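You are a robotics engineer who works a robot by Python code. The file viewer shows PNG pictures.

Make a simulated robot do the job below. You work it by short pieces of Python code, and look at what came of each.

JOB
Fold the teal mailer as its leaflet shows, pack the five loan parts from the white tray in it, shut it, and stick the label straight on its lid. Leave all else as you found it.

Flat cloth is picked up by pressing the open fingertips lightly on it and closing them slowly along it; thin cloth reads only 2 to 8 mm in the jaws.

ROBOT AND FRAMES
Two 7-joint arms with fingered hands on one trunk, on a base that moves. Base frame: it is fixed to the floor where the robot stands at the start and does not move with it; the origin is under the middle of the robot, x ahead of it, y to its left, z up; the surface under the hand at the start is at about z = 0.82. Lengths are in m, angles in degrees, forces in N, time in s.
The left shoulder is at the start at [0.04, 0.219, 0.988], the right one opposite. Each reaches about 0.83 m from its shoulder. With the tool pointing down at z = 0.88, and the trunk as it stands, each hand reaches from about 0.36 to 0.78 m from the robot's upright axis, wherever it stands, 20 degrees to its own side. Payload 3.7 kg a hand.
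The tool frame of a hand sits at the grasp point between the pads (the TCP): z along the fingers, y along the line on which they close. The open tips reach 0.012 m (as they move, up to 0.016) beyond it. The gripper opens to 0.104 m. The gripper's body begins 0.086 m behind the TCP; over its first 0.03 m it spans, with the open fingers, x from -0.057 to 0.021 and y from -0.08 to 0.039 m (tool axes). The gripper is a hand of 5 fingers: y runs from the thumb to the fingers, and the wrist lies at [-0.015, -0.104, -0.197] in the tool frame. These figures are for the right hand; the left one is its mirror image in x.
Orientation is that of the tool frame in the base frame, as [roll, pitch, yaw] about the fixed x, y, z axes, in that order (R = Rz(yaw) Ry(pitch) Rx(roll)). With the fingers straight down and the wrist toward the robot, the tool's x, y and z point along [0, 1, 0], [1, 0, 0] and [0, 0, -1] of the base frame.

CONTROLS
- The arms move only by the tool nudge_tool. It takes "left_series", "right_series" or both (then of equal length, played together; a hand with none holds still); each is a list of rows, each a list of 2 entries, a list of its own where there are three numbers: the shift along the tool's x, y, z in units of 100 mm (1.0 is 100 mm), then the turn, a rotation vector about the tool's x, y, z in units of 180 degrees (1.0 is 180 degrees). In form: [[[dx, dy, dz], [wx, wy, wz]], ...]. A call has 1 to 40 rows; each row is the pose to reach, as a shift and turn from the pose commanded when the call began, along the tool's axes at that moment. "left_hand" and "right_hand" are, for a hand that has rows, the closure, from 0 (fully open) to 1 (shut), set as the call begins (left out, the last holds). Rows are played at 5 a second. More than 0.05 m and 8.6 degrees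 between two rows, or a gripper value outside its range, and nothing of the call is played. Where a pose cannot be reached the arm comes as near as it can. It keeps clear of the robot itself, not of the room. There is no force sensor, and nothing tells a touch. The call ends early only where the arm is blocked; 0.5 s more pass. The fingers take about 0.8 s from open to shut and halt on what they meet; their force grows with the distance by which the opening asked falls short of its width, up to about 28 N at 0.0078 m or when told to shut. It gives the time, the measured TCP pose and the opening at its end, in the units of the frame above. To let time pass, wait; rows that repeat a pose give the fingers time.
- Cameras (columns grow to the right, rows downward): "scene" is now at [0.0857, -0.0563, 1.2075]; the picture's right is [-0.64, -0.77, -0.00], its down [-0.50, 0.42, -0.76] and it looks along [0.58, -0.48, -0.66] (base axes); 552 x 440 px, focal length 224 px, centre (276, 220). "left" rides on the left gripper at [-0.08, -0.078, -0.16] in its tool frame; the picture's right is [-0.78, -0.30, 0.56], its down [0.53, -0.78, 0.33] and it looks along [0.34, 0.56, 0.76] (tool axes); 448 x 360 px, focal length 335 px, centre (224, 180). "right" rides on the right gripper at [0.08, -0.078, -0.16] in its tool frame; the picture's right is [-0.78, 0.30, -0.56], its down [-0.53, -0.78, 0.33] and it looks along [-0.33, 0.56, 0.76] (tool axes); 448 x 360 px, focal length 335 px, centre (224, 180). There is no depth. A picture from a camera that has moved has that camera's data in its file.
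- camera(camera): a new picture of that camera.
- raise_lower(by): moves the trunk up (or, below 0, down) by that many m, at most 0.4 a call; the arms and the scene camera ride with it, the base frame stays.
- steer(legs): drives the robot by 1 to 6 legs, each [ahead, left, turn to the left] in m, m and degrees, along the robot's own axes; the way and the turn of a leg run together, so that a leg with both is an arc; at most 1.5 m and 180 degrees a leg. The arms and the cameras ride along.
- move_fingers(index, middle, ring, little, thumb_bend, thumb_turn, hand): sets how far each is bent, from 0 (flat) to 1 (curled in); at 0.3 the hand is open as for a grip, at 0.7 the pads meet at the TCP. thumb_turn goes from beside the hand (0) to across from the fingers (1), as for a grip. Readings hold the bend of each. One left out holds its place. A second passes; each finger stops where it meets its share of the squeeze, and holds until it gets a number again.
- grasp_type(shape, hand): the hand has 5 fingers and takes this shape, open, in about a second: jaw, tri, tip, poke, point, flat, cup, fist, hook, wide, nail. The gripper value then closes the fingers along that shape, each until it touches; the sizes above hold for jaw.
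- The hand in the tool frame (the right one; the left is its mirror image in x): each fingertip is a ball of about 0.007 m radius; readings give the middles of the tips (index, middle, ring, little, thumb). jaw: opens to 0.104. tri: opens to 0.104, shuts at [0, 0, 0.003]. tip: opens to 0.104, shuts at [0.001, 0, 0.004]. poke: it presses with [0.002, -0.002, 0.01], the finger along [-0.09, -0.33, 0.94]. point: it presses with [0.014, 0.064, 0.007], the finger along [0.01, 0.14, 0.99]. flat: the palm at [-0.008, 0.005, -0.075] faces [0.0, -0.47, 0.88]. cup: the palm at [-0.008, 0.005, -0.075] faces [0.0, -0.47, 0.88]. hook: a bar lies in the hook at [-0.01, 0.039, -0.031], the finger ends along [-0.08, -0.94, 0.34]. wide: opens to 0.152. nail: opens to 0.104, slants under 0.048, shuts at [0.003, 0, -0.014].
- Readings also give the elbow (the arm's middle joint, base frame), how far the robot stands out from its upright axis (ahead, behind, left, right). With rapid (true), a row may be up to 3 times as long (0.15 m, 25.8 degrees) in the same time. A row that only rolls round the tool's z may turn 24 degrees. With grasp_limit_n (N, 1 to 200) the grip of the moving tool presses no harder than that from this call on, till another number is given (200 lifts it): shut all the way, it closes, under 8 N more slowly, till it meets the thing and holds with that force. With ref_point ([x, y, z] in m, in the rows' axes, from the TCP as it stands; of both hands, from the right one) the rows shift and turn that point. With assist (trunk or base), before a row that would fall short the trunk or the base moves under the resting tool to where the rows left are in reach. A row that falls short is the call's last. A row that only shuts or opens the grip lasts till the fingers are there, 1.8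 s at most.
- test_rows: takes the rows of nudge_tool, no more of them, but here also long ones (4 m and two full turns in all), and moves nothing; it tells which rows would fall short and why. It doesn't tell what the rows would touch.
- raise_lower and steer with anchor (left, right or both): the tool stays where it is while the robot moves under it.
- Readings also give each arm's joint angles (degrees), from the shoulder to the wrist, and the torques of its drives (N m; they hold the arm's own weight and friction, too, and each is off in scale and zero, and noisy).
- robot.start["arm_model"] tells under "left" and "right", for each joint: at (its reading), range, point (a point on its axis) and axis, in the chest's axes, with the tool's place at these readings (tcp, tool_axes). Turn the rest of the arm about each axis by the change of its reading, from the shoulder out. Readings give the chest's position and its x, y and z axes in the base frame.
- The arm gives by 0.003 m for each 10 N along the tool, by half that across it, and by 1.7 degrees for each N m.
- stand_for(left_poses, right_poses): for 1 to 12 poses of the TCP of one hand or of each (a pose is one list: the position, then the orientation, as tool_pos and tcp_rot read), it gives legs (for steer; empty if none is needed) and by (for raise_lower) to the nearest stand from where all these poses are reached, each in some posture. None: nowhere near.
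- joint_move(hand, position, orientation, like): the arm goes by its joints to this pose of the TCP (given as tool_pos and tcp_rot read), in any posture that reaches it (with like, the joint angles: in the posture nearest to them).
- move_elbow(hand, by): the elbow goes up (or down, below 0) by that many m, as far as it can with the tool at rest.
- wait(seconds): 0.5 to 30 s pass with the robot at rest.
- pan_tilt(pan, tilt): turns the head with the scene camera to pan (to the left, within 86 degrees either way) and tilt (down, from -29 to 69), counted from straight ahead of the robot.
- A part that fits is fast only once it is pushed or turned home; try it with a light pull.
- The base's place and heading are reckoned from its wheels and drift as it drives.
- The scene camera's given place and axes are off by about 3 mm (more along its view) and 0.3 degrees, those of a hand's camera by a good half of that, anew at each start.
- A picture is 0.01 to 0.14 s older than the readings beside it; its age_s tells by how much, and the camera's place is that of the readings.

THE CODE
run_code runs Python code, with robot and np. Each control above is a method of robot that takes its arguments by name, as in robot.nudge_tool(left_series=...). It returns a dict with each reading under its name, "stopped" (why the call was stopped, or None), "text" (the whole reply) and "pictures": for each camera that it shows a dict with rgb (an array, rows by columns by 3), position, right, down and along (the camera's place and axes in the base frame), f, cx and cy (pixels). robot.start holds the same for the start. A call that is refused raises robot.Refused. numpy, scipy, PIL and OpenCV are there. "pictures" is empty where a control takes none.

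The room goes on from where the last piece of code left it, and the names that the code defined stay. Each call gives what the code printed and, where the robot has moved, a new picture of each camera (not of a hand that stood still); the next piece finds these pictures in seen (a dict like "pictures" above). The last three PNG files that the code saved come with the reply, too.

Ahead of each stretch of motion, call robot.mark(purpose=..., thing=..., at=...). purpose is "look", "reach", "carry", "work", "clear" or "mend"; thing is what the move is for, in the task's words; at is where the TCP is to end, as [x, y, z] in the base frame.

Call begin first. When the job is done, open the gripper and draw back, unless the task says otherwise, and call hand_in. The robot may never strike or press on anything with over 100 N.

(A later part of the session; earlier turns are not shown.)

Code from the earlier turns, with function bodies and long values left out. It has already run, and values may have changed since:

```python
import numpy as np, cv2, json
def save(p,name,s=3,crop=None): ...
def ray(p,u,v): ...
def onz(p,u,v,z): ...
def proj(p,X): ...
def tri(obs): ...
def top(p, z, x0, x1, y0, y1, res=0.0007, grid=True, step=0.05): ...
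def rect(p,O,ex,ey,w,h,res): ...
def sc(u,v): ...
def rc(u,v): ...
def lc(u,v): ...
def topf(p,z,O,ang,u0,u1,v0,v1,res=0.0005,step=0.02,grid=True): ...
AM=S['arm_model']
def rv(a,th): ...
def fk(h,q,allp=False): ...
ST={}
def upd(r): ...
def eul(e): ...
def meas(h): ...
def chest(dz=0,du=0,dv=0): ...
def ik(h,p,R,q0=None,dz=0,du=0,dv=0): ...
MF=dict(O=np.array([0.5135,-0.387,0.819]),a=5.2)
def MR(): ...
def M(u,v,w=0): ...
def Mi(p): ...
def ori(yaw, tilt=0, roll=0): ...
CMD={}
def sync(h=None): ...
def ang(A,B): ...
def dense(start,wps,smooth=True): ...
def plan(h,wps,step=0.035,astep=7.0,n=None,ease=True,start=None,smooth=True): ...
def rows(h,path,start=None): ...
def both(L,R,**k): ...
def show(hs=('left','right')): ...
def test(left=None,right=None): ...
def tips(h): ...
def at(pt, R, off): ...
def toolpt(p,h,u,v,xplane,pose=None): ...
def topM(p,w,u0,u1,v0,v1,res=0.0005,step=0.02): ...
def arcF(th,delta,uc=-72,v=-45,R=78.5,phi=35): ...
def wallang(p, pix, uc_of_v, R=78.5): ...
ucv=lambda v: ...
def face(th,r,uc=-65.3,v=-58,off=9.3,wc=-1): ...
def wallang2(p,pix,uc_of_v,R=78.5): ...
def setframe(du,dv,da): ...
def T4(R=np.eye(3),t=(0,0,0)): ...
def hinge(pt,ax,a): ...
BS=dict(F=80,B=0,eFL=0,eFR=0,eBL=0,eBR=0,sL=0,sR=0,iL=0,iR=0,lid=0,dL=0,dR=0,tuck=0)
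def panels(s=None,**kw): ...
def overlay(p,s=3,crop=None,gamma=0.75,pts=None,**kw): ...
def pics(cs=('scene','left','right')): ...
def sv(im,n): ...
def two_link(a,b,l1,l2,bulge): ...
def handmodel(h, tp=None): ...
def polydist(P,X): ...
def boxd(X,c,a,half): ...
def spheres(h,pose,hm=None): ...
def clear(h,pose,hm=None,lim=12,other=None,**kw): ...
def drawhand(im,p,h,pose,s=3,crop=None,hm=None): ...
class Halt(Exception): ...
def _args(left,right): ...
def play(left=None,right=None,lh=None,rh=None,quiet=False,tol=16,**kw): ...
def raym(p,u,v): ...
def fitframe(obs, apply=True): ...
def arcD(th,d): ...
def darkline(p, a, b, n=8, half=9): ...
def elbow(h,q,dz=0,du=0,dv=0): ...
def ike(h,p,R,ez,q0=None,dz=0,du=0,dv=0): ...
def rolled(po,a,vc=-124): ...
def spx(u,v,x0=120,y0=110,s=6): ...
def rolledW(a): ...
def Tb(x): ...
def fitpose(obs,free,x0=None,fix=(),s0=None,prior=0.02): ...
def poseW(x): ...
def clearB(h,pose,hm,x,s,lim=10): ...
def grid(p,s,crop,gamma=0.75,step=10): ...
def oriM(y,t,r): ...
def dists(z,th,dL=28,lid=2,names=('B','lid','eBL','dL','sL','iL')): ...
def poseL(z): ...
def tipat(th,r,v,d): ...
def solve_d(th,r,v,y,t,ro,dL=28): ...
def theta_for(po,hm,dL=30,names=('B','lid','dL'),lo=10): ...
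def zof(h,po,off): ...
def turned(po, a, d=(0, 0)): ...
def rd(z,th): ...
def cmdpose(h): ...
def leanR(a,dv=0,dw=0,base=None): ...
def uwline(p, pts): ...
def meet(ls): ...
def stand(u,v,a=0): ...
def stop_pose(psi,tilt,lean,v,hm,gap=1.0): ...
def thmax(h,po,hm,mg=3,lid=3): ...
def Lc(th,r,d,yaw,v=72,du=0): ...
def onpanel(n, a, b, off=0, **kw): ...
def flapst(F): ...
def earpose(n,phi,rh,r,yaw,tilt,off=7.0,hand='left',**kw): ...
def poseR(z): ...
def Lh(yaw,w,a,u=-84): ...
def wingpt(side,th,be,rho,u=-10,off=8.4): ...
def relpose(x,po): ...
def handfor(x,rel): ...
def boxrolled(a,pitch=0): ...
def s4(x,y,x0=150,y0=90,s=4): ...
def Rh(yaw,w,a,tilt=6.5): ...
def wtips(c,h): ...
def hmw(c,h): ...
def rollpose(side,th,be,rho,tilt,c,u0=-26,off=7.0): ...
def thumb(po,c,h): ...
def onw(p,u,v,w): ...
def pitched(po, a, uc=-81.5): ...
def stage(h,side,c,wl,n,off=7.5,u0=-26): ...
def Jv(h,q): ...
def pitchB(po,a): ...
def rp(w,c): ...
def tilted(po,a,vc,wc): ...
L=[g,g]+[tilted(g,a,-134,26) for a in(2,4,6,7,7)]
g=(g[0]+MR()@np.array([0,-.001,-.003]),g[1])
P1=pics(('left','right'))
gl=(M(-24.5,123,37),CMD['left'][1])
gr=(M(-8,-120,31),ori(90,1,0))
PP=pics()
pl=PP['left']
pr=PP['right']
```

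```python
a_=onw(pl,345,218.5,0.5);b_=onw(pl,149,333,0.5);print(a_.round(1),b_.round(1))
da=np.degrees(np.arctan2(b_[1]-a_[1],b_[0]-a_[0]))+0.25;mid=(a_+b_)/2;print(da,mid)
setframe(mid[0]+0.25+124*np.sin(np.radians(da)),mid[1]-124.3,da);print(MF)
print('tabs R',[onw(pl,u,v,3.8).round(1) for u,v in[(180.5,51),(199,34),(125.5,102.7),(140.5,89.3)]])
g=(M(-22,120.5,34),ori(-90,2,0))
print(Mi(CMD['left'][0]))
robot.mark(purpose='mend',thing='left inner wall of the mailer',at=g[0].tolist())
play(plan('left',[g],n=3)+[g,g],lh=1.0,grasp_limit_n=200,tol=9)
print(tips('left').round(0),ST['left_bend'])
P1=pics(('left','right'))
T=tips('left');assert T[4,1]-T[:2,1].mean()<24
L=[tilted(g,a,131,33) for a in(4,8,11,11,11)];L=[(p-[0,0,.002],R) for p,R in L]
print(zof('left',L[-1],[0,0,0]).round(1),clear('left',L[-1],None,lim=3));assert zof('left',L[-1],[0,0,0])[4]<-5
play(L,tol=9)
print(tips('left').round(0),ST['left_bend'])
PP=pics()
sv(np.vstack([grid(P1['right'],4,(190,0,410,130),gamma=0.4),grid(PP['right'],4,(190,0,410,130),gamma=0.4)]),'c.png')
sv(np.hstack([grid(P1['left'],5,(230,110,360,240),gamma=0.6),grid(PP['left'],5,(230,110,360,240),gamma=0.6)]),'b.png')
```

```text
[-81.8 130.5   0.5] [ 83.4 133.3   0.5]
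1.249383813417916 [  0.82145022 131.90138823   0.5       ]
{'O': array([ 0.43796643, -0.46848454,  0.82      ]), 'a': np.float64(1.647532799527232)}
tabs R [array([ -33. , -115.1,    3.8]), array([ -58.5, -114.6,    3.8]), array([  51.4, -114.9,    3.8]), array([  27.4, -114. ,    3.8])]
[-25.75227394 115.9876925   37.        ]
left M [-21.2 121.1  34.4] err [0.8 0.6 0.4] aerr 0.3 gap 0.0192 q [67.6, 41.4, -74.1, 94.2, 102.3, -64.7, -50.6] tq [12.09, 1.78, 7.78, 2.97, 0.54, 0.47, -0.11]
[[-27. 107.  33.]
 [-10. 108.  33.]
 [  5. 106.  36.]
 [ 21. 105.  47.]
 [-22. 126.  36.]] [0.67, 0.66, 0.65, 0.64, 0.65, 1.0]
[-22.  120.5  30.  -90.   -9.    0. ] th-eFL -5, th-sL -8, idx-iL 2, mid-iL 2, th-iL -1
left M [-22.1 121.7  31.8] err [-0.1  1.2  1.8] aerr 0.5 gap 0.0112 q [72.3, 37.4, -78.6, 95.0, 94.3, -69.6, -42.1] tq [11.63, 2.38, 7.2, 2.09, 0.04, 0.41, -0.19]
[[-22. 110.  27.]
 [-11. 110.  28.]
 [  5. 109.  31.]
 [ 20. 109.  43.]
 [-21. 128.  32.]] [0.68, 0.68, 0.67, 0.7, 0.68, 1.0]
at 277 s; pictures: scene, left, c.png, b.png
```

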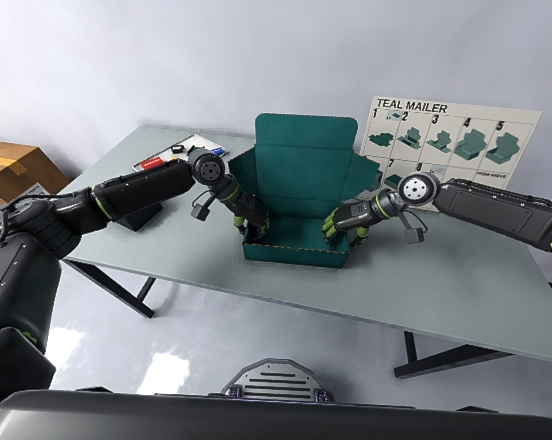

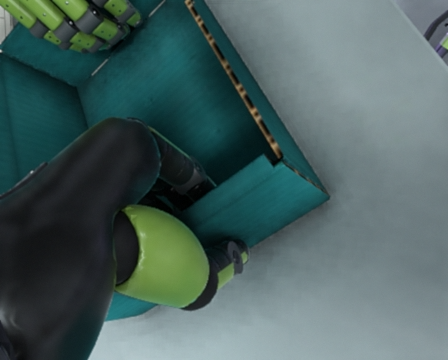

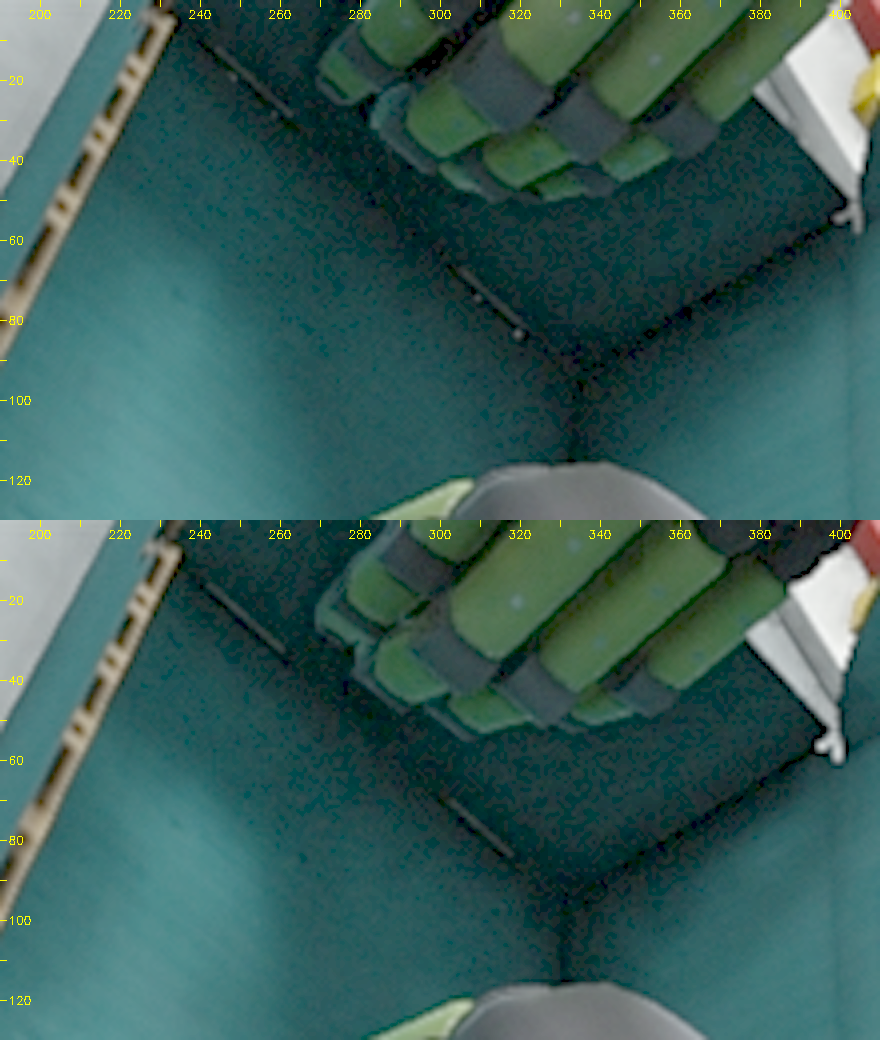

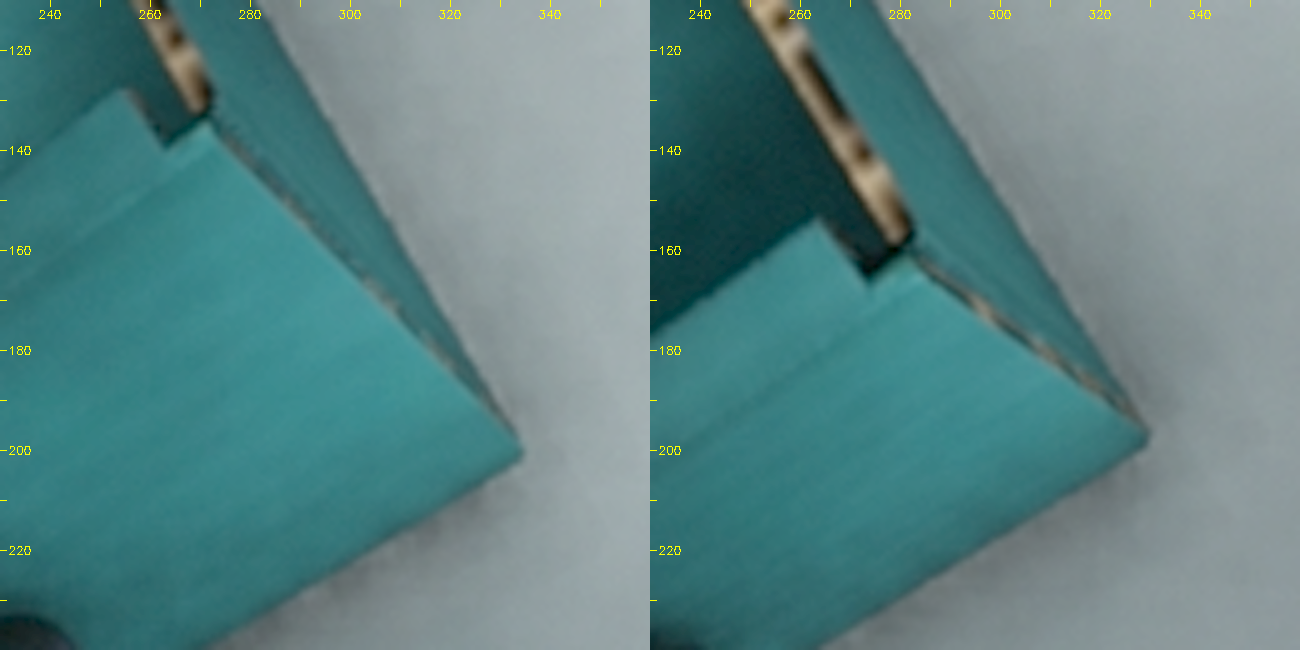

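```python
robot.mark(purpose='clear',thing='left wall of the mailer',at=M(-22,118,34).tolist())
play([CMD['left'],(M(-22,119,33),ori(-90,-3,0))],lh=.74)
print(tips('left').round(0),ST['left_bend'])
P1=PP;PP=pics()
sv(np.vstack([grid(P1['right'],4,(190,0,410,130),gamma=0.4),grid(PP['right'],4,(190,0,410,130),gamma=0.4)]),'c.png')
sv(grid(PP['left'],6,(60,0,220,130),gamma=0.55),'b.png')
```

```text
left M [-20.7 120.1  33.5] err [1.3 1.1 0.5] aerr 0.2 gap 0.0405 q [69.6, 39.4, -75.8, 94.5, 98.4, -67.1, -46.5] tq [12.53, 1.44, 7.65, 3.03, 0.37, 0.5, -0.12]
[[-27.  93.  28.]
 [-10.  93.  28.]
 [  6.  93.  33.]
 [ 23.  91.  43.]
 [-20. 148.  32.]] [0.55, 0.55, 0.55, 0.55, 0.53, 1.0]
at 280 s; pictures: scene, left, c.png, b.png
```

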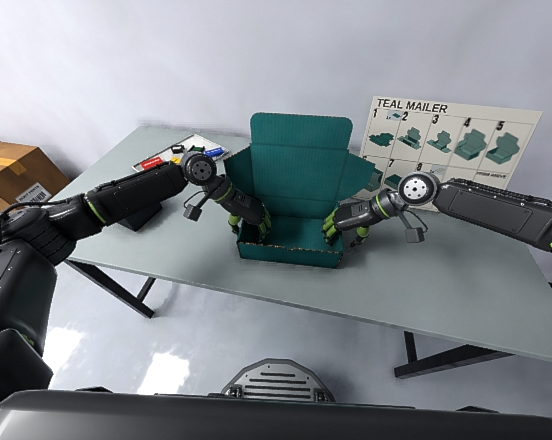

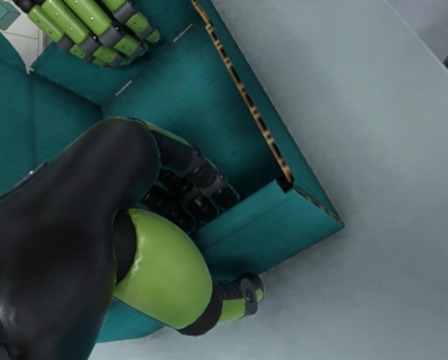

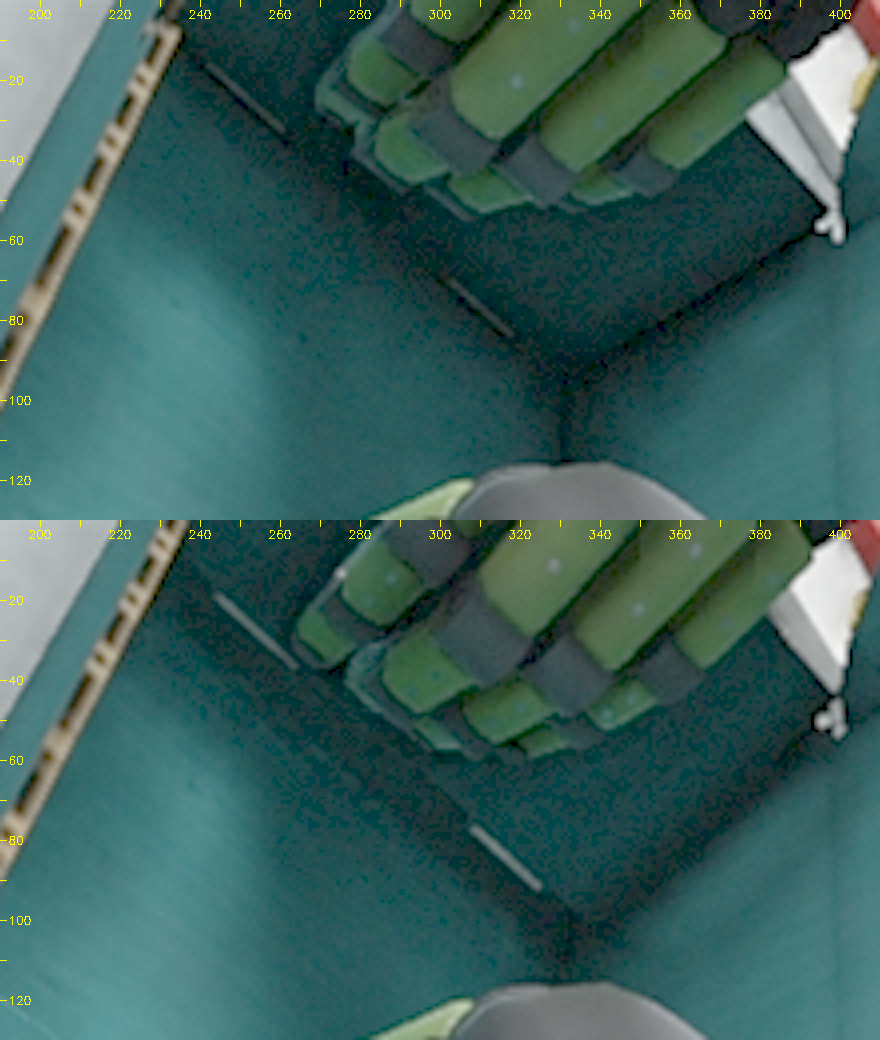

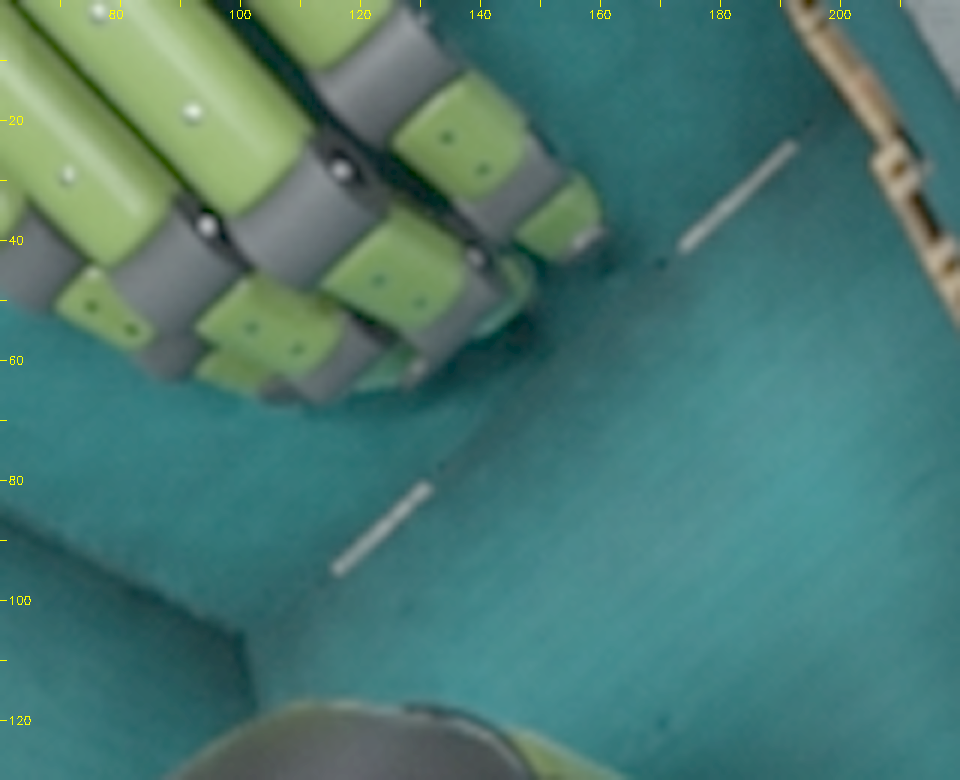

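```python
pl=PP['left']
a_=onw(pl,344,226.5,0.5);b_=onw(pl,140,338.5,0.5);print(a_.round(1),b_.round(1))
sv(grid(pl,4,(90,130,370,360),gamma=0.6),'b.png')
print(Mi(CMD['right'][0]),tips('right').round(0))
gL=(M(-20,121,32),ori(-90,0,0))
OLg=spheres('left',gL,hmw(.94,'left'))
cR=.6;IR=wtips(cR,'right')[0]
for yaw,tilt,ro in[(15,30,0),(25,30,0),(15,25,8),(15,25,-8),(30,35,-10)]:
    gp=at(M(-63,116.5,88),ori(yaw,tilt,ro),IR)
    q,e1,e2=ik('right',*gp)
    print(yaw,tilt,ro,Mi(gp[0]).round(0),'q',q.round(0),round(e1,1),'el',Mi(elbow('right',q)).round(0),clear('right',gp,hmw(cR,'right'),lim=14,other=OLg))
```

```text
[-74.8 133.1   0.5] [ 94.2 133.4   0.5]
[ -14.55460097 -127.31430527   31.        ] [[ -18.  -99.   28.]
 [  -1. -100.   28.]
 [  17.  -99.   32.]
 [  30.  -98.   44.]
 [ -13. -157.   29.]]
15 30 0 [-95. 102.  74.] q [ 32.   5. -76. 125. -30. -99.  59.] 0.0 el [-236. -216.   50.] idx-F 14, idx-eFL 4, idx-sL 4, idx-iL 1, mid-iL 11
25 30 0 [-92.  96.  74.] q [ 35.  13. -75. 129. -20. -89.  58.] 0.0 el [-223. -258.   62.] idx-F 14, idx-eFL 4, idx-sL 4, idx-iL 1, mid-iL 10, mid-other 12, ring-other 9
15 25 8 [-96. 101.  76.] q [ 39.  10. -76. 129. -15. -97.  69.] 0.0 el [-204. -243.   75.] idx-F 14, idx-eFL 4, idx-sL 4, idx-iL 1, mid-iL 10, mid-other 12, ring-other 13
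15 25 -8 [-97. 102.  78.] q [  80.   -2. -105.  121.   18. -114.  105.] 0.0 el [-101. -166.  257.] idx-F 14, idx-eFL 4, idx-sL 4, idx-iL 1, mid-iL 12
30 35 -10 [-90.  95.  72.] q [ 23.   9. -71. 127. -34. -83.  44.] 0.0 el [-275. -243.   29.] idx-F 14, idx-eFL 4, idx-sL 4, idx-iL 1, mid-iL 11, ring-other 10
at 280 s; pictures: b.png
```

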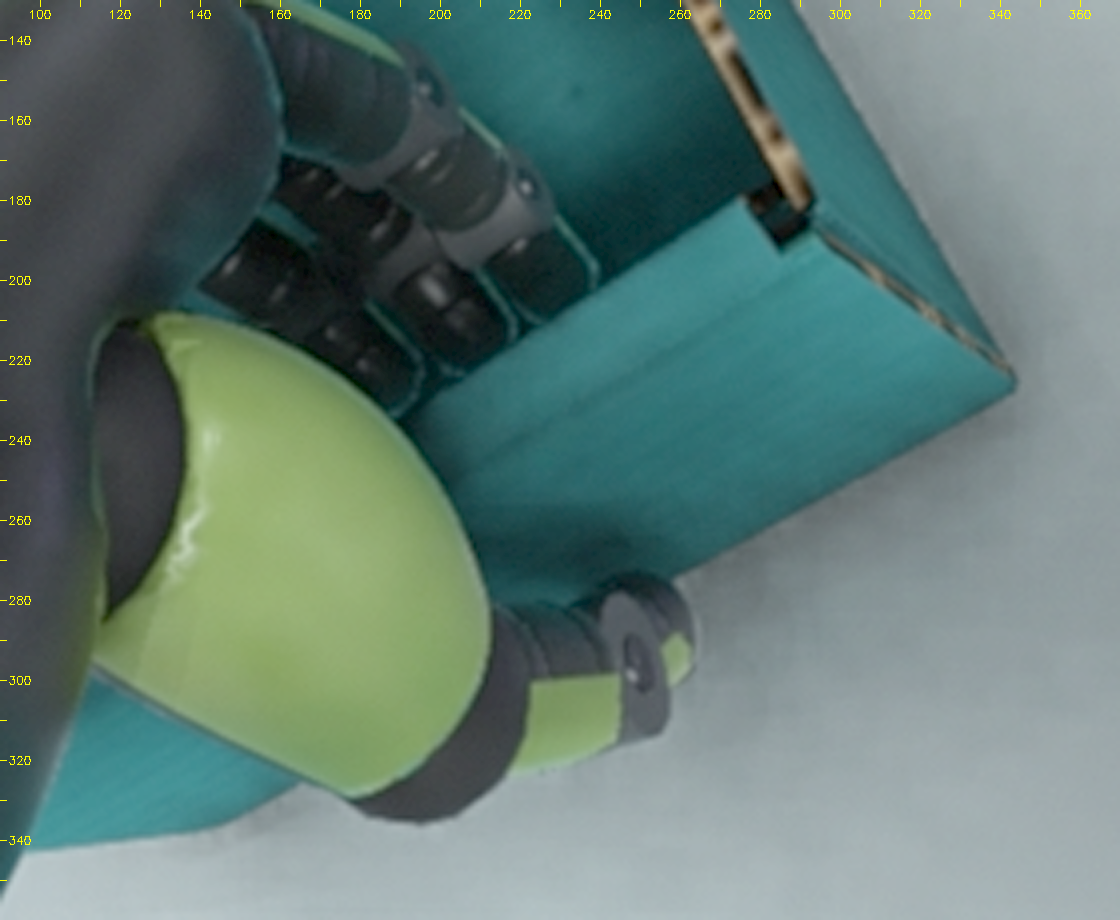

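```python
b_=onw(pl,142,337.3,0.5)
da=np.degrees(np.arctan2(b_[1]-a_[1],b_[0]-a_[0]))+0.25;mid=(a_+b_)/2;print(da,mid)
setframe(mid[0]-1+124*np.sin(np.radians(da)),mid[1]-124.3,da);print(MF,Mi(CMD['left'][0]))
g=(M(-26,119,37),ori(-90,11,0))
print(clear('left',g,hmw(.94,'left'),lim=3))
robot.mark(purpose='mend',thing='left inner wall of the mailer',at=g[0].tolist())
play(plan('left',[g],n=2),lh=.78,tol=9)
play([g]*4,lh=1.0,tol=9)
T=tips('left');print(T.round(0),ST['left_bend'])
P1=pics(('left','right'))
assert T[4,1]-T[:2,1].mean()<24
vc=(T[4,1]+T[:2,1].mean())/2+5;wc=T[4,2]
L=[tilted(g,a,vc,wc) for a in(5,10,15,20,23,23,23,23)];L=[(p-[0,0,.002],R) for p,R in L]
print(zof('left',L[-1],[0,0,0]).round(1))
play(L,tol=9)
print(tips('left').round(0),ST['left_bend'])
PP=pics()
sv(np.vstack([grid(P1['right'],5,(220,0,410,110),gamma=0.4),grid(PP['right'],5,(220,0,410,110),gamma=0.4)]),'c.png')
sv(np.hstack([grid(P1['left'],4,(220,70,370,240),gamma=0.6),grid(PP['left'],4,(220,70,370,240),gamma=0.6)]),'b.png')
```

```text
0.3453475960582594 [  8.60140552 133.19903209   0.5       ]
{'O': array([ 0.44605593, -0.45934915,  0.82      ]), 'a': np.float64(1.9928803955854915)} [-29.68462948 110.2818928   33.        ]
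th-eFL 1, lit-eBL 1, th-sL -2, idx-iL 2, mid-iL 2, ring-iL 3, lit-iL -3
left M [-24.1 120.3  38. ] err [1.9 1.3 1. ] aerr 0.3 gap 0.0266 q [62.5, 44.0, -69.4, 91.2, 111.3, -62.6, -61.0] tq [11.75, 3.32, 7.82, 3.86, 0.71, 0.53, -0.1]
left M [-24.5 119.4  37.2] err [1.5 0.4 0.2] aerr 0.3 gap 0.0111 q [62.6, 44.1, -69.5, 91.3, 111.2, -62.8, -60.8] tq [12.37, 2.5, 7.93, 3.38, 0.8, 0.55, -0.14]
[[-31. 108.  36.]
 [-13. 108.  36.]
 [  3. 107.  41.]
 [ 17. 109.  53.]
 [-25. 126.  35.]] [0.68, 0.68, 0.68, 0.68, 0.66, 1.0]
[-26.  118.4  33.7 -90.  -12.    0. ]
left M [-24.5 119.1  34. ] err [1.5 0.7 0.3] aerr 0.3 gap 0.0087 q [75.0, 36.6, -81.1, 94.1, 94.1, -70.8, -40.6] tq [12.16, 1.73, 7.8, 2.6, 0.32, 0.42, -0.23]
[[-26. 110.  31.]
 [-14. 111.  30.]
 [  2. 109.  33.]
 [ 18. 104.  44.]
 [-24. 128.  34.]] [0.7, 0.7, 0.7, 0.69, 0.67, 1.0]
at 284 s; pictures: scene, left, c.png, b.png
```

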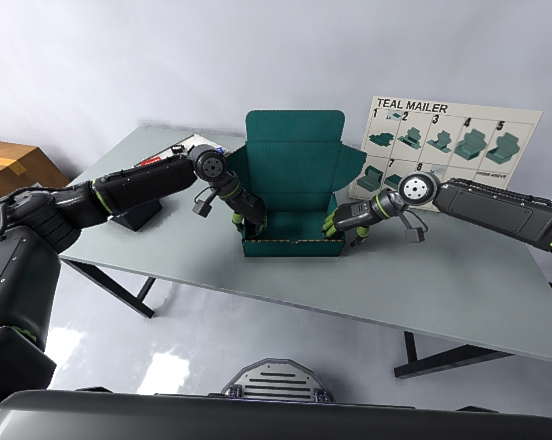

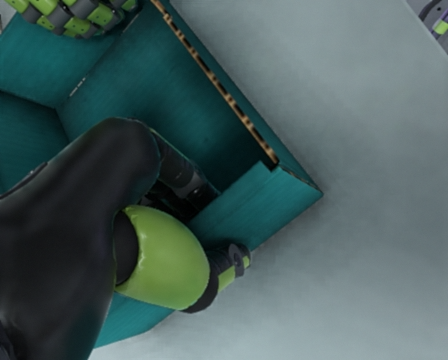

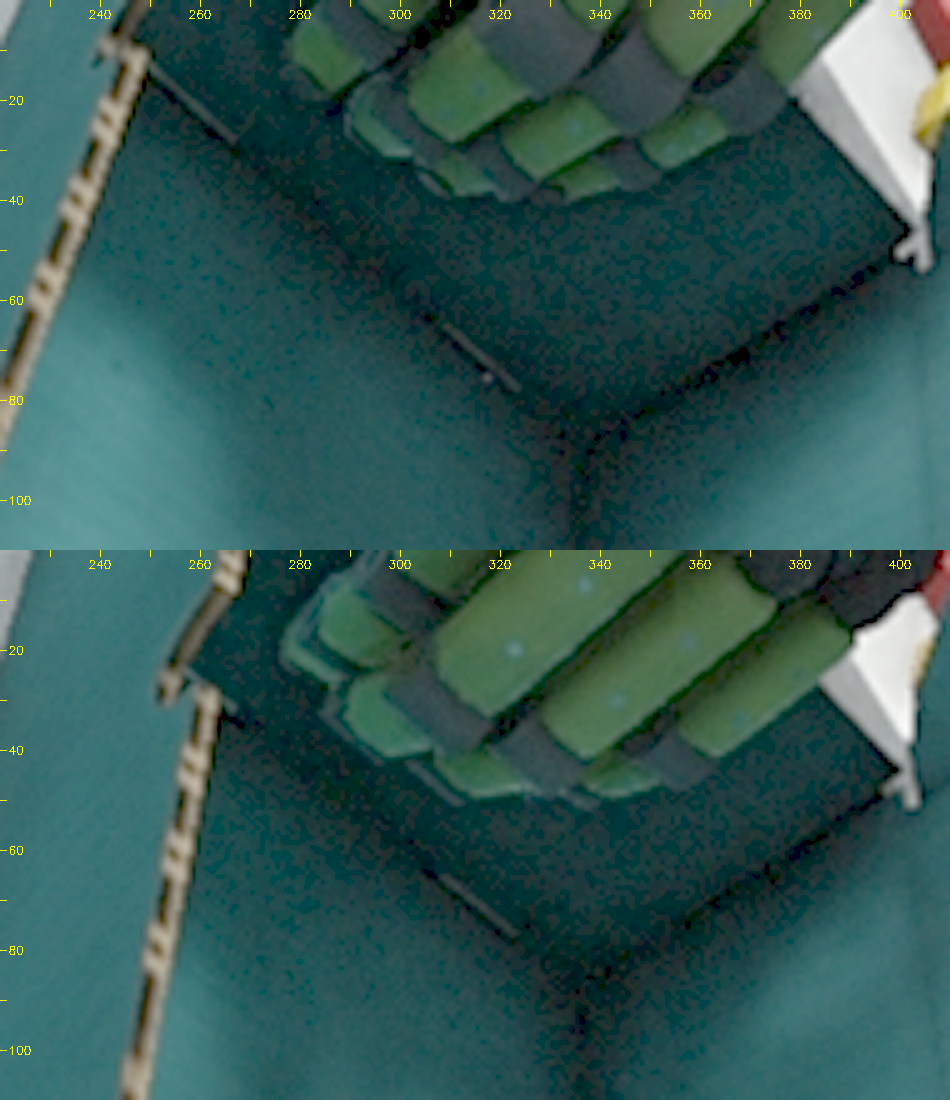

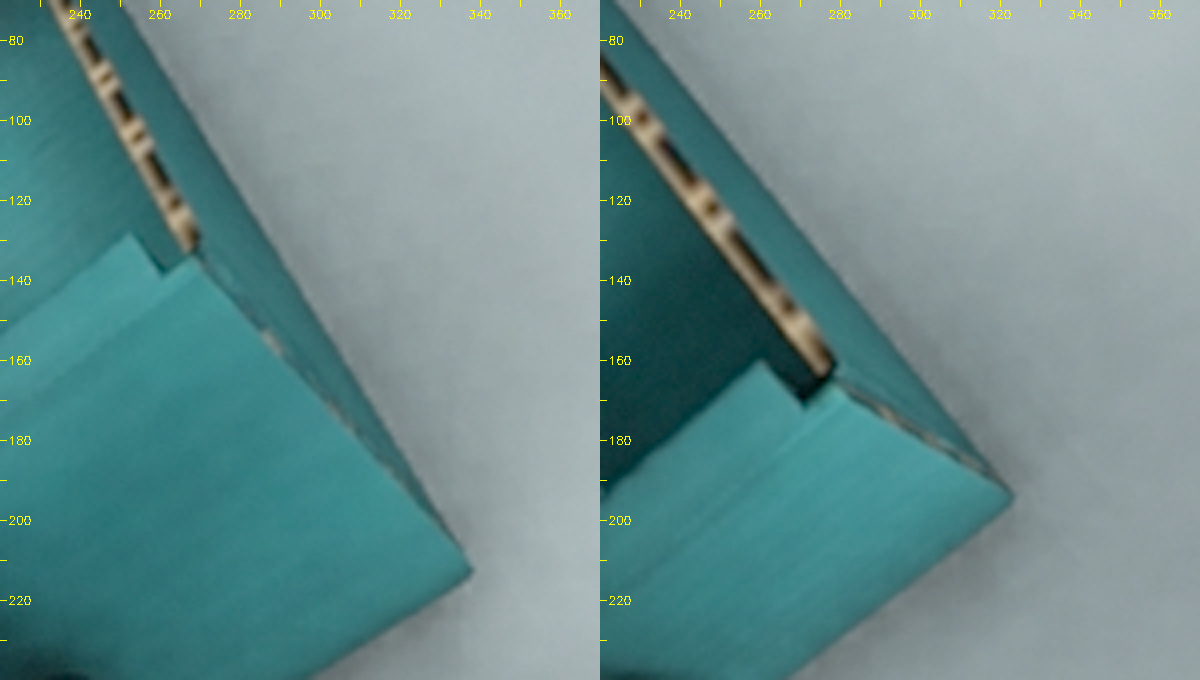

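```python
pl=PP['left'];ps=PP['scene'];pr=PP['right']
a_=onw(pl,323.5,194,0.5);b_=onw(pl,149,330.5,0.5);print(a_.round(1),b_.round(1))
da=np.degrees(np.arctan2(b_[1]-a_[1],b_[0]-a_[0]))+0.25;print(da)
c_=a_[:2]-rv([0,0,1],da)[:2,:2]@np.array([-81.7,124.7]);print(c_)
setframe(c_[0],c_[1],da);BS.update(B=88,F=88.5);print(MF)
sv(overlay(ps,6,(215,95,395,275)),'a.png');sv(overlay(pr,2,None,gamma=.5),'c.png');sv(overlay(pl,2,None,gamma=.6),'b.png')
print(zof('left',CMD['left'],[0,0,0]).round(1),zof('right',CMD['right'],[0,0,0]).round(1));print(tips('right').round(0));print(tips('left').round(0))
```

```text
[-78.1 114.1   0.5] [ 83.6 135.1   0.5]
7.626002254541279
[19.45649189  1.38443764]
{'O': array([ 0.46545251, -0.45728894,  0.82      ]), 'a': np.float64(9.618882650126771)}
[-29.5 122.   33.7 -97.6 -12.    0. ] [ -61.  -130.5   31.    80.8    1.     0. ]
[[ -61. -102.   28.]
 [ -44. -105.   28.]
 [ -26. -107.   32.]
 [ -13. -108.   44.]
 [ -63. -160.   29.]]
[[-31. 114.  31.]
 [-19. 113.  30.]
 [ -3. 109.  33.]
 [ 12. 102.  44.]
 [-27. 132.  34.]]
at 284 s; pictures: a.png, c.png, b.png
```

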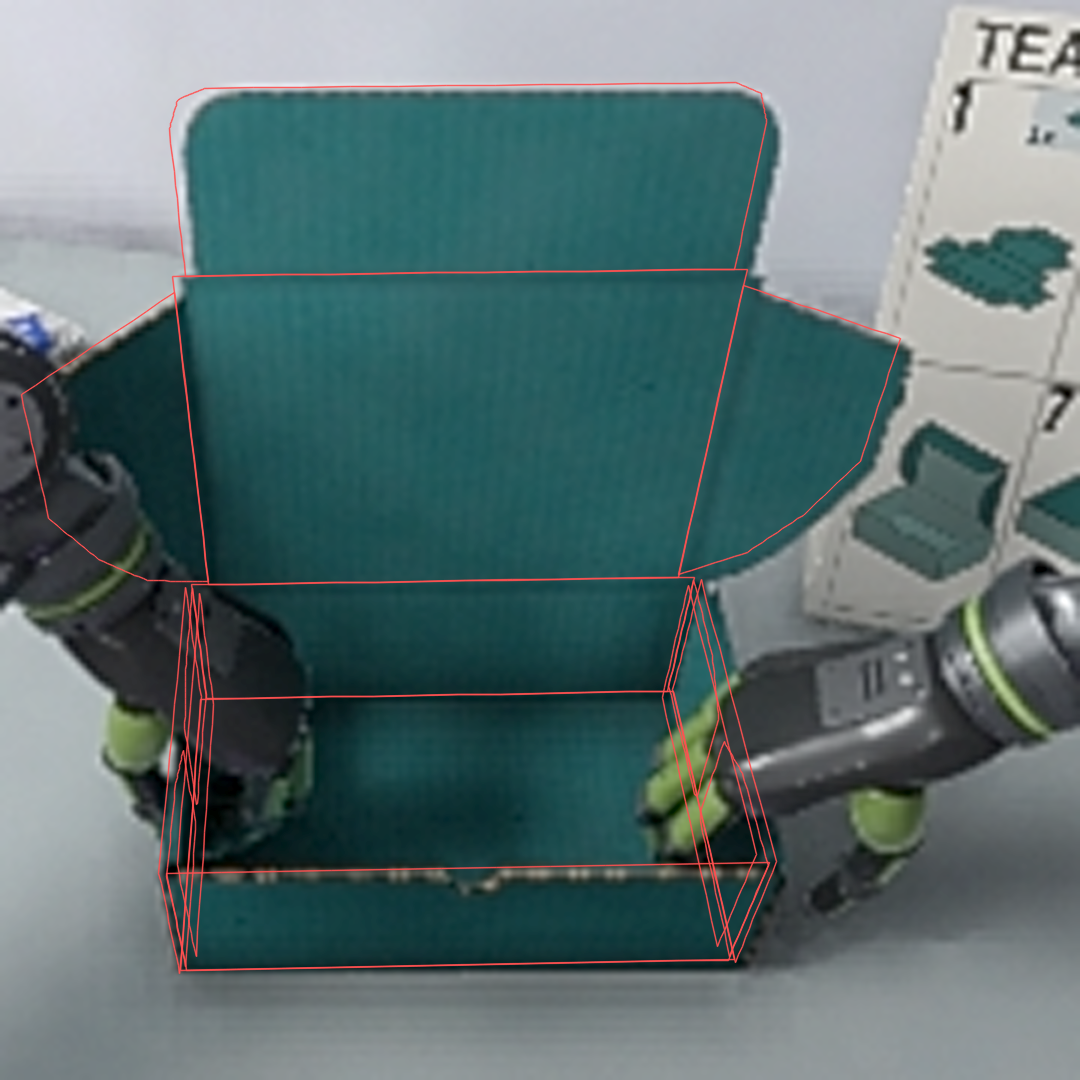

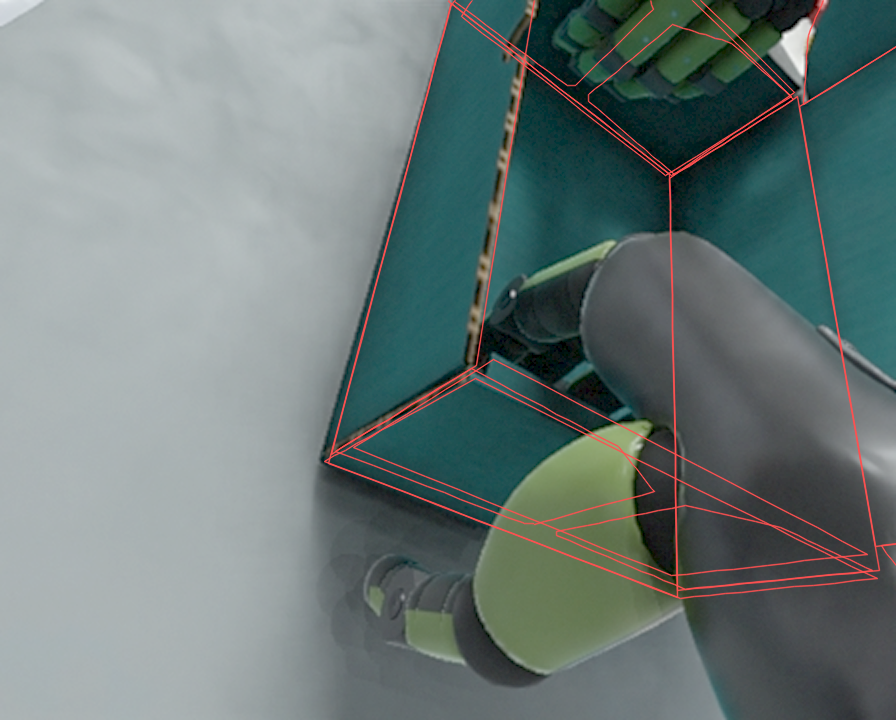

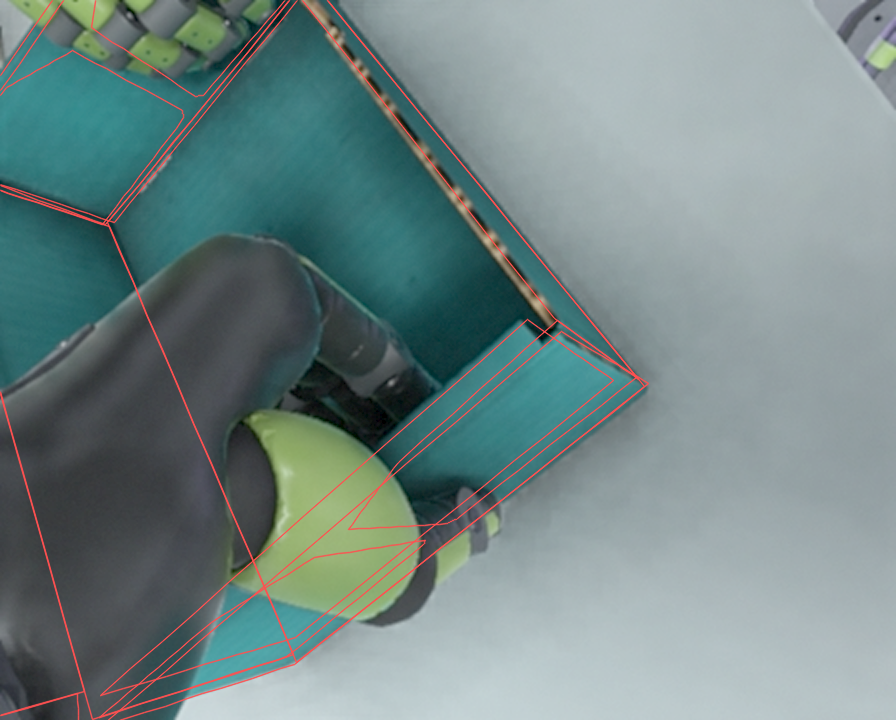

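```python
BS.update(B=88.7)
print(np.array(AM['right']['range']).round(0).tolist())
OL=spheres('left',meas('left'),handmodel('left'))
def mind(h,pose,hm,other,skip=()):
    n,X,r_=spheres(h,pose,hm);n2,X2,r2=other
    return ((np.linalg.norm(X[:,None]-X2[None],axis=2)*1000-r2[None]).min(1)-r_).min()
def follow(h,poses,q=None):
    out=[]
    for po in poses:
        q,e1,e2=ik(h,po[0],po[1],q);out.append((q,e1,e2))
    return out
up=(M(-55,-120,120),ori(78,5,0))
res=[]
for cR in(.5,.7):
  IR=wtips(cR,'right')[0];hm=hmw(cR,'right')
  for yaw in(15,30,45,60):
    for tilt in(20,35,50):
      for ro in(0,20,35):
        gp=at(M(-67,117,88),ori(yaw,tilt,ro),IR)
        d=mind('right',gp,hm,OL)
        if d<7: continue
        cl=clear('right',gp,hm,lim=4)
        bad=[x for x in cl.split(', ') if x and not x.startswith('idx')]
        if bad: continue
        ps_=plan('right',[up,gp],step=.09,astep=18)
        q,e1,e2=follow('right',ps_)[-1]
        rg=np.array(AM['right']['range']);mg=np.minimum(q-rg[:,0],rg[:,1]-q).min()
        print(cR,yaw,tilt,ro,'d %.0f'%d,'q',q.round(0),'e %.1f mg %.0f'%(e1,mg),'el',elbow('right',q).round(2))
```

```text
[[-66.0, 170.0], [-23.0, 147.0], [-147.0, 147.0], [2.0, 144.0], [-164.0, 164.0], [-115.0, 115.0], [-172.0, 172.0]]
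at 284 s; pictures: none, as the robot has not moved
```

```python
for cR in(.5,.7):
  IR=wtips(cR,'right')[0];hm=hmw(cR,'right')
  for yaw in(0,15,30,45,60):
    for tilt in(20,35,50):
      for ro in(0,20,35):
        gp=at(M(-68,117,88),ori(yaw,tilt,ro),IR)
        d=mind('right',gp,hm,OL)
        if d>2: print(cR,yaw,tilt,ro,'d %.0f'%d,clear('right',gp,hm,lim=5,other=OL))
```

```text
0.5 0 20 0 d 13 idx-eFL 3, idx-sL 3, idx-iL 1
0.5 0 20 20 d 9 idx-eFL 3, idx-sL 3, idx-iL 1
0.5 0 20 35 d 6 lit-F 3, idx-eFL 3, idx-sL 3, idx-iL 1
0.5 0 35 0 d 14 idx-eFL 3, idx-sL 3, idx-iL 1
0.5 0 35 20 d 9 idx-eFL 3, idx-sL 3, idx-iL 1
0.5 0 35 35 d 5 lit-F 0, idx-eFL 3, idx-sL 3, idx-iL 1, ring-other 5
0.5 0 50 0 d 15 idx-eFL 3, idx-sL 3, idx-iL 1
0.5 0 50 20 d 7 lit-F 4, idx-eFL 3, idx-sL 3, idx-iL 1
0.5 15 20 0 d 5 idx-eFL 3, idx-sL 3, idx-iL 1, ring-other 5
0.5 15 35 0 d 6 idx-eFL 3, idx-sL 3, idx-iL 1
0.5 15 50 0 d 7 idx-eFL 3, idx-sL 3, idx-iL 1
0.7 0 20 0 d 7 idx-eFL 3, idx-sL 3, idx-iL 1
0.7 0 20 20 d 3 idx-eFL 3, idx-sL 3, idx-iL 1, mid-other 3
0.7 0 35 0 d 14 idx-eFL 3, idx-sL 3, idx-iL 1
0.7 0 35 20 d 9 idx-eFL 3, idx-sL 3, idx-iL 1
0.7 0 35 35 d 5 idx-eFL 3, idx-sL 3, idx-iL 1, ring-other 5
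0.7 0 50 0 d 15 idx-eFL 3, idx-sL 3, idx-iL 1
0.7 0 50 20 d 7 idx-eFL 3, idx-sL 3, idx-iL 1
0.7 15 35 0 d 5 idx-eFL 3, idx-sL 3, idx-iL 1
0.7 15 50 0 d 7 idx-eFL 3, idx-sL 3, idx-iL 1
at 284 s; pictures: none, as the robot has not moved
```

```python
rg=np.array(AM['right']['range'])
for cR in(.55,):
  IR=wtips(cR,'right')[0];hm=hmw(cR,'right')
  for yaw in(0,15,30,45,60):
    for tilt in(20,35,50):
      for ro in(0,-20,-35,-50):
        gp=at(M(-68,117,88),ori(yaw,tilt,ro),IR)
        d=mind('right',gp,hm,OL)
        if d<8: continue
        cl=clear('right',gp,hm,lim=6)
        bad=[x for x in cl.split(', ') if x and not x.startswith('idx')]
        if bad: continue
        ps_=plan('right',[up,gp],step=.09,astep=18)
        q,e1,e2=follow('right',ps_)[-1]
        mg=np.minimum(q-rg[:,0],rg[:,1]-q).min()
        print(cR,yaw,tilt,ro,'d %.0f'%d,'q',q.round(0),'e %.1f mg %.0f'%(e1,mg),'el',elbow('right',q).round(2))
```

```text
0.55 0 20 0 d 12 q [  72.    2.  -96.  121.   15. -114.  101.] e 0.0 mg 1 el [ 0.33 -0.66  1.03]
0.55 0 20 -20 d 14 q [  95.  -16. -110.  107.   48. -114.  115.] e 0.0 mg 1 el [ 0.32 -0.56  1.15]
0.55 0 20 -35 d 15 q [  98.  -22. -113.   98.   57. -114.  108.] e 9.3 mg 1 el [ 0.31 -0.53  1.17]
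0.55 0 20 -50 d 13 q [  99.  -22. -115.   94.   60. -114.   99.] e 29.3 mg 1 el [ 0.31 -0.53  1.17]
0.55 0 35 0 d 14 q [  46.    3.  -91.  120.  -28. -111.   78.] e 0.0 mg 4 el [ 0.27 -0.67  0.92]
0.55 0 35 -20 d 18 q [  31.  -10.  -82.  105.  -51. -114.   51.] e 0.0 mg 1 el [ 0.19 -0.61  0.87]
0.55 0 35 -35 d 23 q [  25.  -18.  -78.   92.  -65. -114.   41.] e 0.0 mg 1 el [ 0.15 -0.57  0.87]
0.55 0 35 -50 d 21 q [  99.  -22. -120.   97.   54. -114.  109.] e 41.8 mg 1 el [ 0.31 -0.54  1.17]
0.55 0 50 0 d 15 q [ 27.   6. -86. 114. -59. -92.  72.] e 0.0 mg 23 el [ 0.18 -0.7   0.85]
0.55 0 50 -20 d 22 q [  35.   -7.  -93.  100.  -58. -114.   65.] e 0.0 mg 1 el [ 0.21 -0.62  0.88]
0.55 0 50 -35 d 25 q [  27.  -15.  -86.   85.  -71. -114.   55.] e 0.0 mg 1 el [ 0.16 -0.58  0.87]
0.55 15 20 -35 d 11 q [  97.  -18. -115.  108.   45. -114.  103.] e 0.0 mg 1 el [ 0.32 -0.55  1.16]
0.55 15 20 -50 d 15 q [  99.  -22. -118.  102.   50. -114.   96.] e 14.8 mg 1 el [ 0.31 -0.53  1.17]
0.55 15 35 -20 d 10 q [  50.    1.  -95.  118.  -27. -114.   65.] e 0.0 mg 1 el [ 0.28 -0.66  0.93]
0.55 15 35 -35 d 15 q [  36.   -7.  -87.  107.  -48. -114.   44.] e 0.0 mg 1 el [ 0.21 -0.63  0.88]
0.55 15 35 -50 d 21 q [  30.  -14.  -85.   94.  -63. -114.   34.] e 0.0 mg 1 el [ 0.18 -0.59  0.87]
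0.55 15 50 -20 d 13 q [ 32.   5. -91. 112. -57. -98.  63.] e 0.0 mg 17 el [ 0.21 -0.69  0.87]
0.55 15 50 -35 d 20 q [  39.   -5.  -98.  101.  -56. -114.   59.] e 0.0 mg 1 el [ 0.23 -0.64  0.89]
0.55 30 20 -50 d 10 q [  99.  -22. -122.  111.   40. -114.   95.] e 0.4 mg 1 el [ 0.31 -0.54  1.17]
0.55 30 35 -35 d 8 q [  48.    4.  -96.  119.  -34. -109.   53.] e 0.0 mg 6 el [ 0.27 -0.68  0.92]
0.55 30 35 -50 d 15 q [  43.   -3.  -96.  108.  -46. -114.   41.] e 0.0 mg 1 el [ 0.24 -0.64  0.9 ]
0.55 30 50 -35 d 12 q [ 31.   8. -91. 113. -61. -92.  56.] e 0.0 mg 23 el [ 0.2  -0.71  0.86]
0.55 45 35 -50 d 8 q [ 43.   9. -96. 119. -45. -98.  41.] e 0.0 mg 17 el [ 0.25 -0.71  0.9 ]
at 284 s; pictures: none, as the robot has not moved
```

```python
gr=(M(-45,-121,36),ori(88,0,0))
robot.mark(purpose='reach',thing='right wall of the mailer, to steady it',at=gr[0].tolist())
play(None,plan('right',[gr],n=2))
play(None,[gr,gr],rh=1.0,grasp_limit_n=9)
print(tips('right').round(0))
g1=(M(-28,116,64),ori(-91,18,0))
robot.mark(purpose='mend',thing='left inner wall of the mailer',at=M(-28,120.5,60).tolist())
g0=CMD['left'];w0=(M(-29,117,35),g0[1])
play([w0]+plan('left',[g1],n=5,start=w0),lh=.82,grasp_limit_n=20,tol=9)
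print(tips('left').round(0))
g2=(M(-28,120.5,60),ori(-91,18,0))
play([(M(-28,119,61),g2[1]),g2,g2,g2],lh=1.0,tol=9)
T=tips('left');print(T.round(0),ST['left_bend'])
PP=pics()
sv(grid(PP['right'],5,(220,0,430,130),gamma=0.4),'c.png')
sv(overlay(PP['left'],3,(100,60,400,330),gamma=0.6),'b.png')
```

```text
right M [ -45.2 -122.3   34.5] err [-0.2 -1.3 -1.5] aerr 0.4 gap 0.0433 q [81.1, 49.5, -92.5, 95.5, 113.4, -56.9, -55.6] tq [14.09, 0.88, 7.04, 0.61, 0.39, 0.61, 0.07]
right M [ -45.3 -122.1   34.6] err [-0.3 -1.1 -1.4] aerr 0.2 gap 0.0044 q [81.0, 49.5, -92.5, 95.5, 113.4, -56.8, -55.6] tq [14.1, 1.18, 6.74, -0.07, 0.26, 0.11, 0.07]
[[ -51. -114.   30.]
 [ -34. -117.   31.]
 [ -18. -120.   33.]
 [  -2. -120.   47.]
 [ -45. -136.   33.]]
left M [-26.9 117.   65.7] err [1.1 1.  1.7] aerr 0.3 gap 0.029 q [60.3, 47.7, -65.6, 96.1, 113.7, -56.2, -56.7] tq [11.11, 3.39, 7.79, 3.45, 0.67, 0.59, -0.18]
[[-34.  97.  68.]
 [-16.  96.  69.]
 [  1.  95.  72.]
 [ 14.  98.  85.]
 [-26. 137.  56.]]
left M [-27.8 122.3  60.4] err [0.2 1.8 0.4] aerr 0.5 gap 0.0177 q [59.6, 47.9, -65.5, 95.5, 114.2, -56.9, -58.0] tq [12.14, 2.68, 8.27, 2.91, 0.94, 1.05, 0.04]
[[-33. 113.  61.]
 [-17. 108.  63.]
 [ -1. 104.  66.]
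 [ 15. 104.  79.]
 [-29. 131.  57.]] [0.7, 0.66, 0.62, 0.6, 0.63, 1.0]
at 290 s; pictures: scene, right, left, c.png, b.png
```

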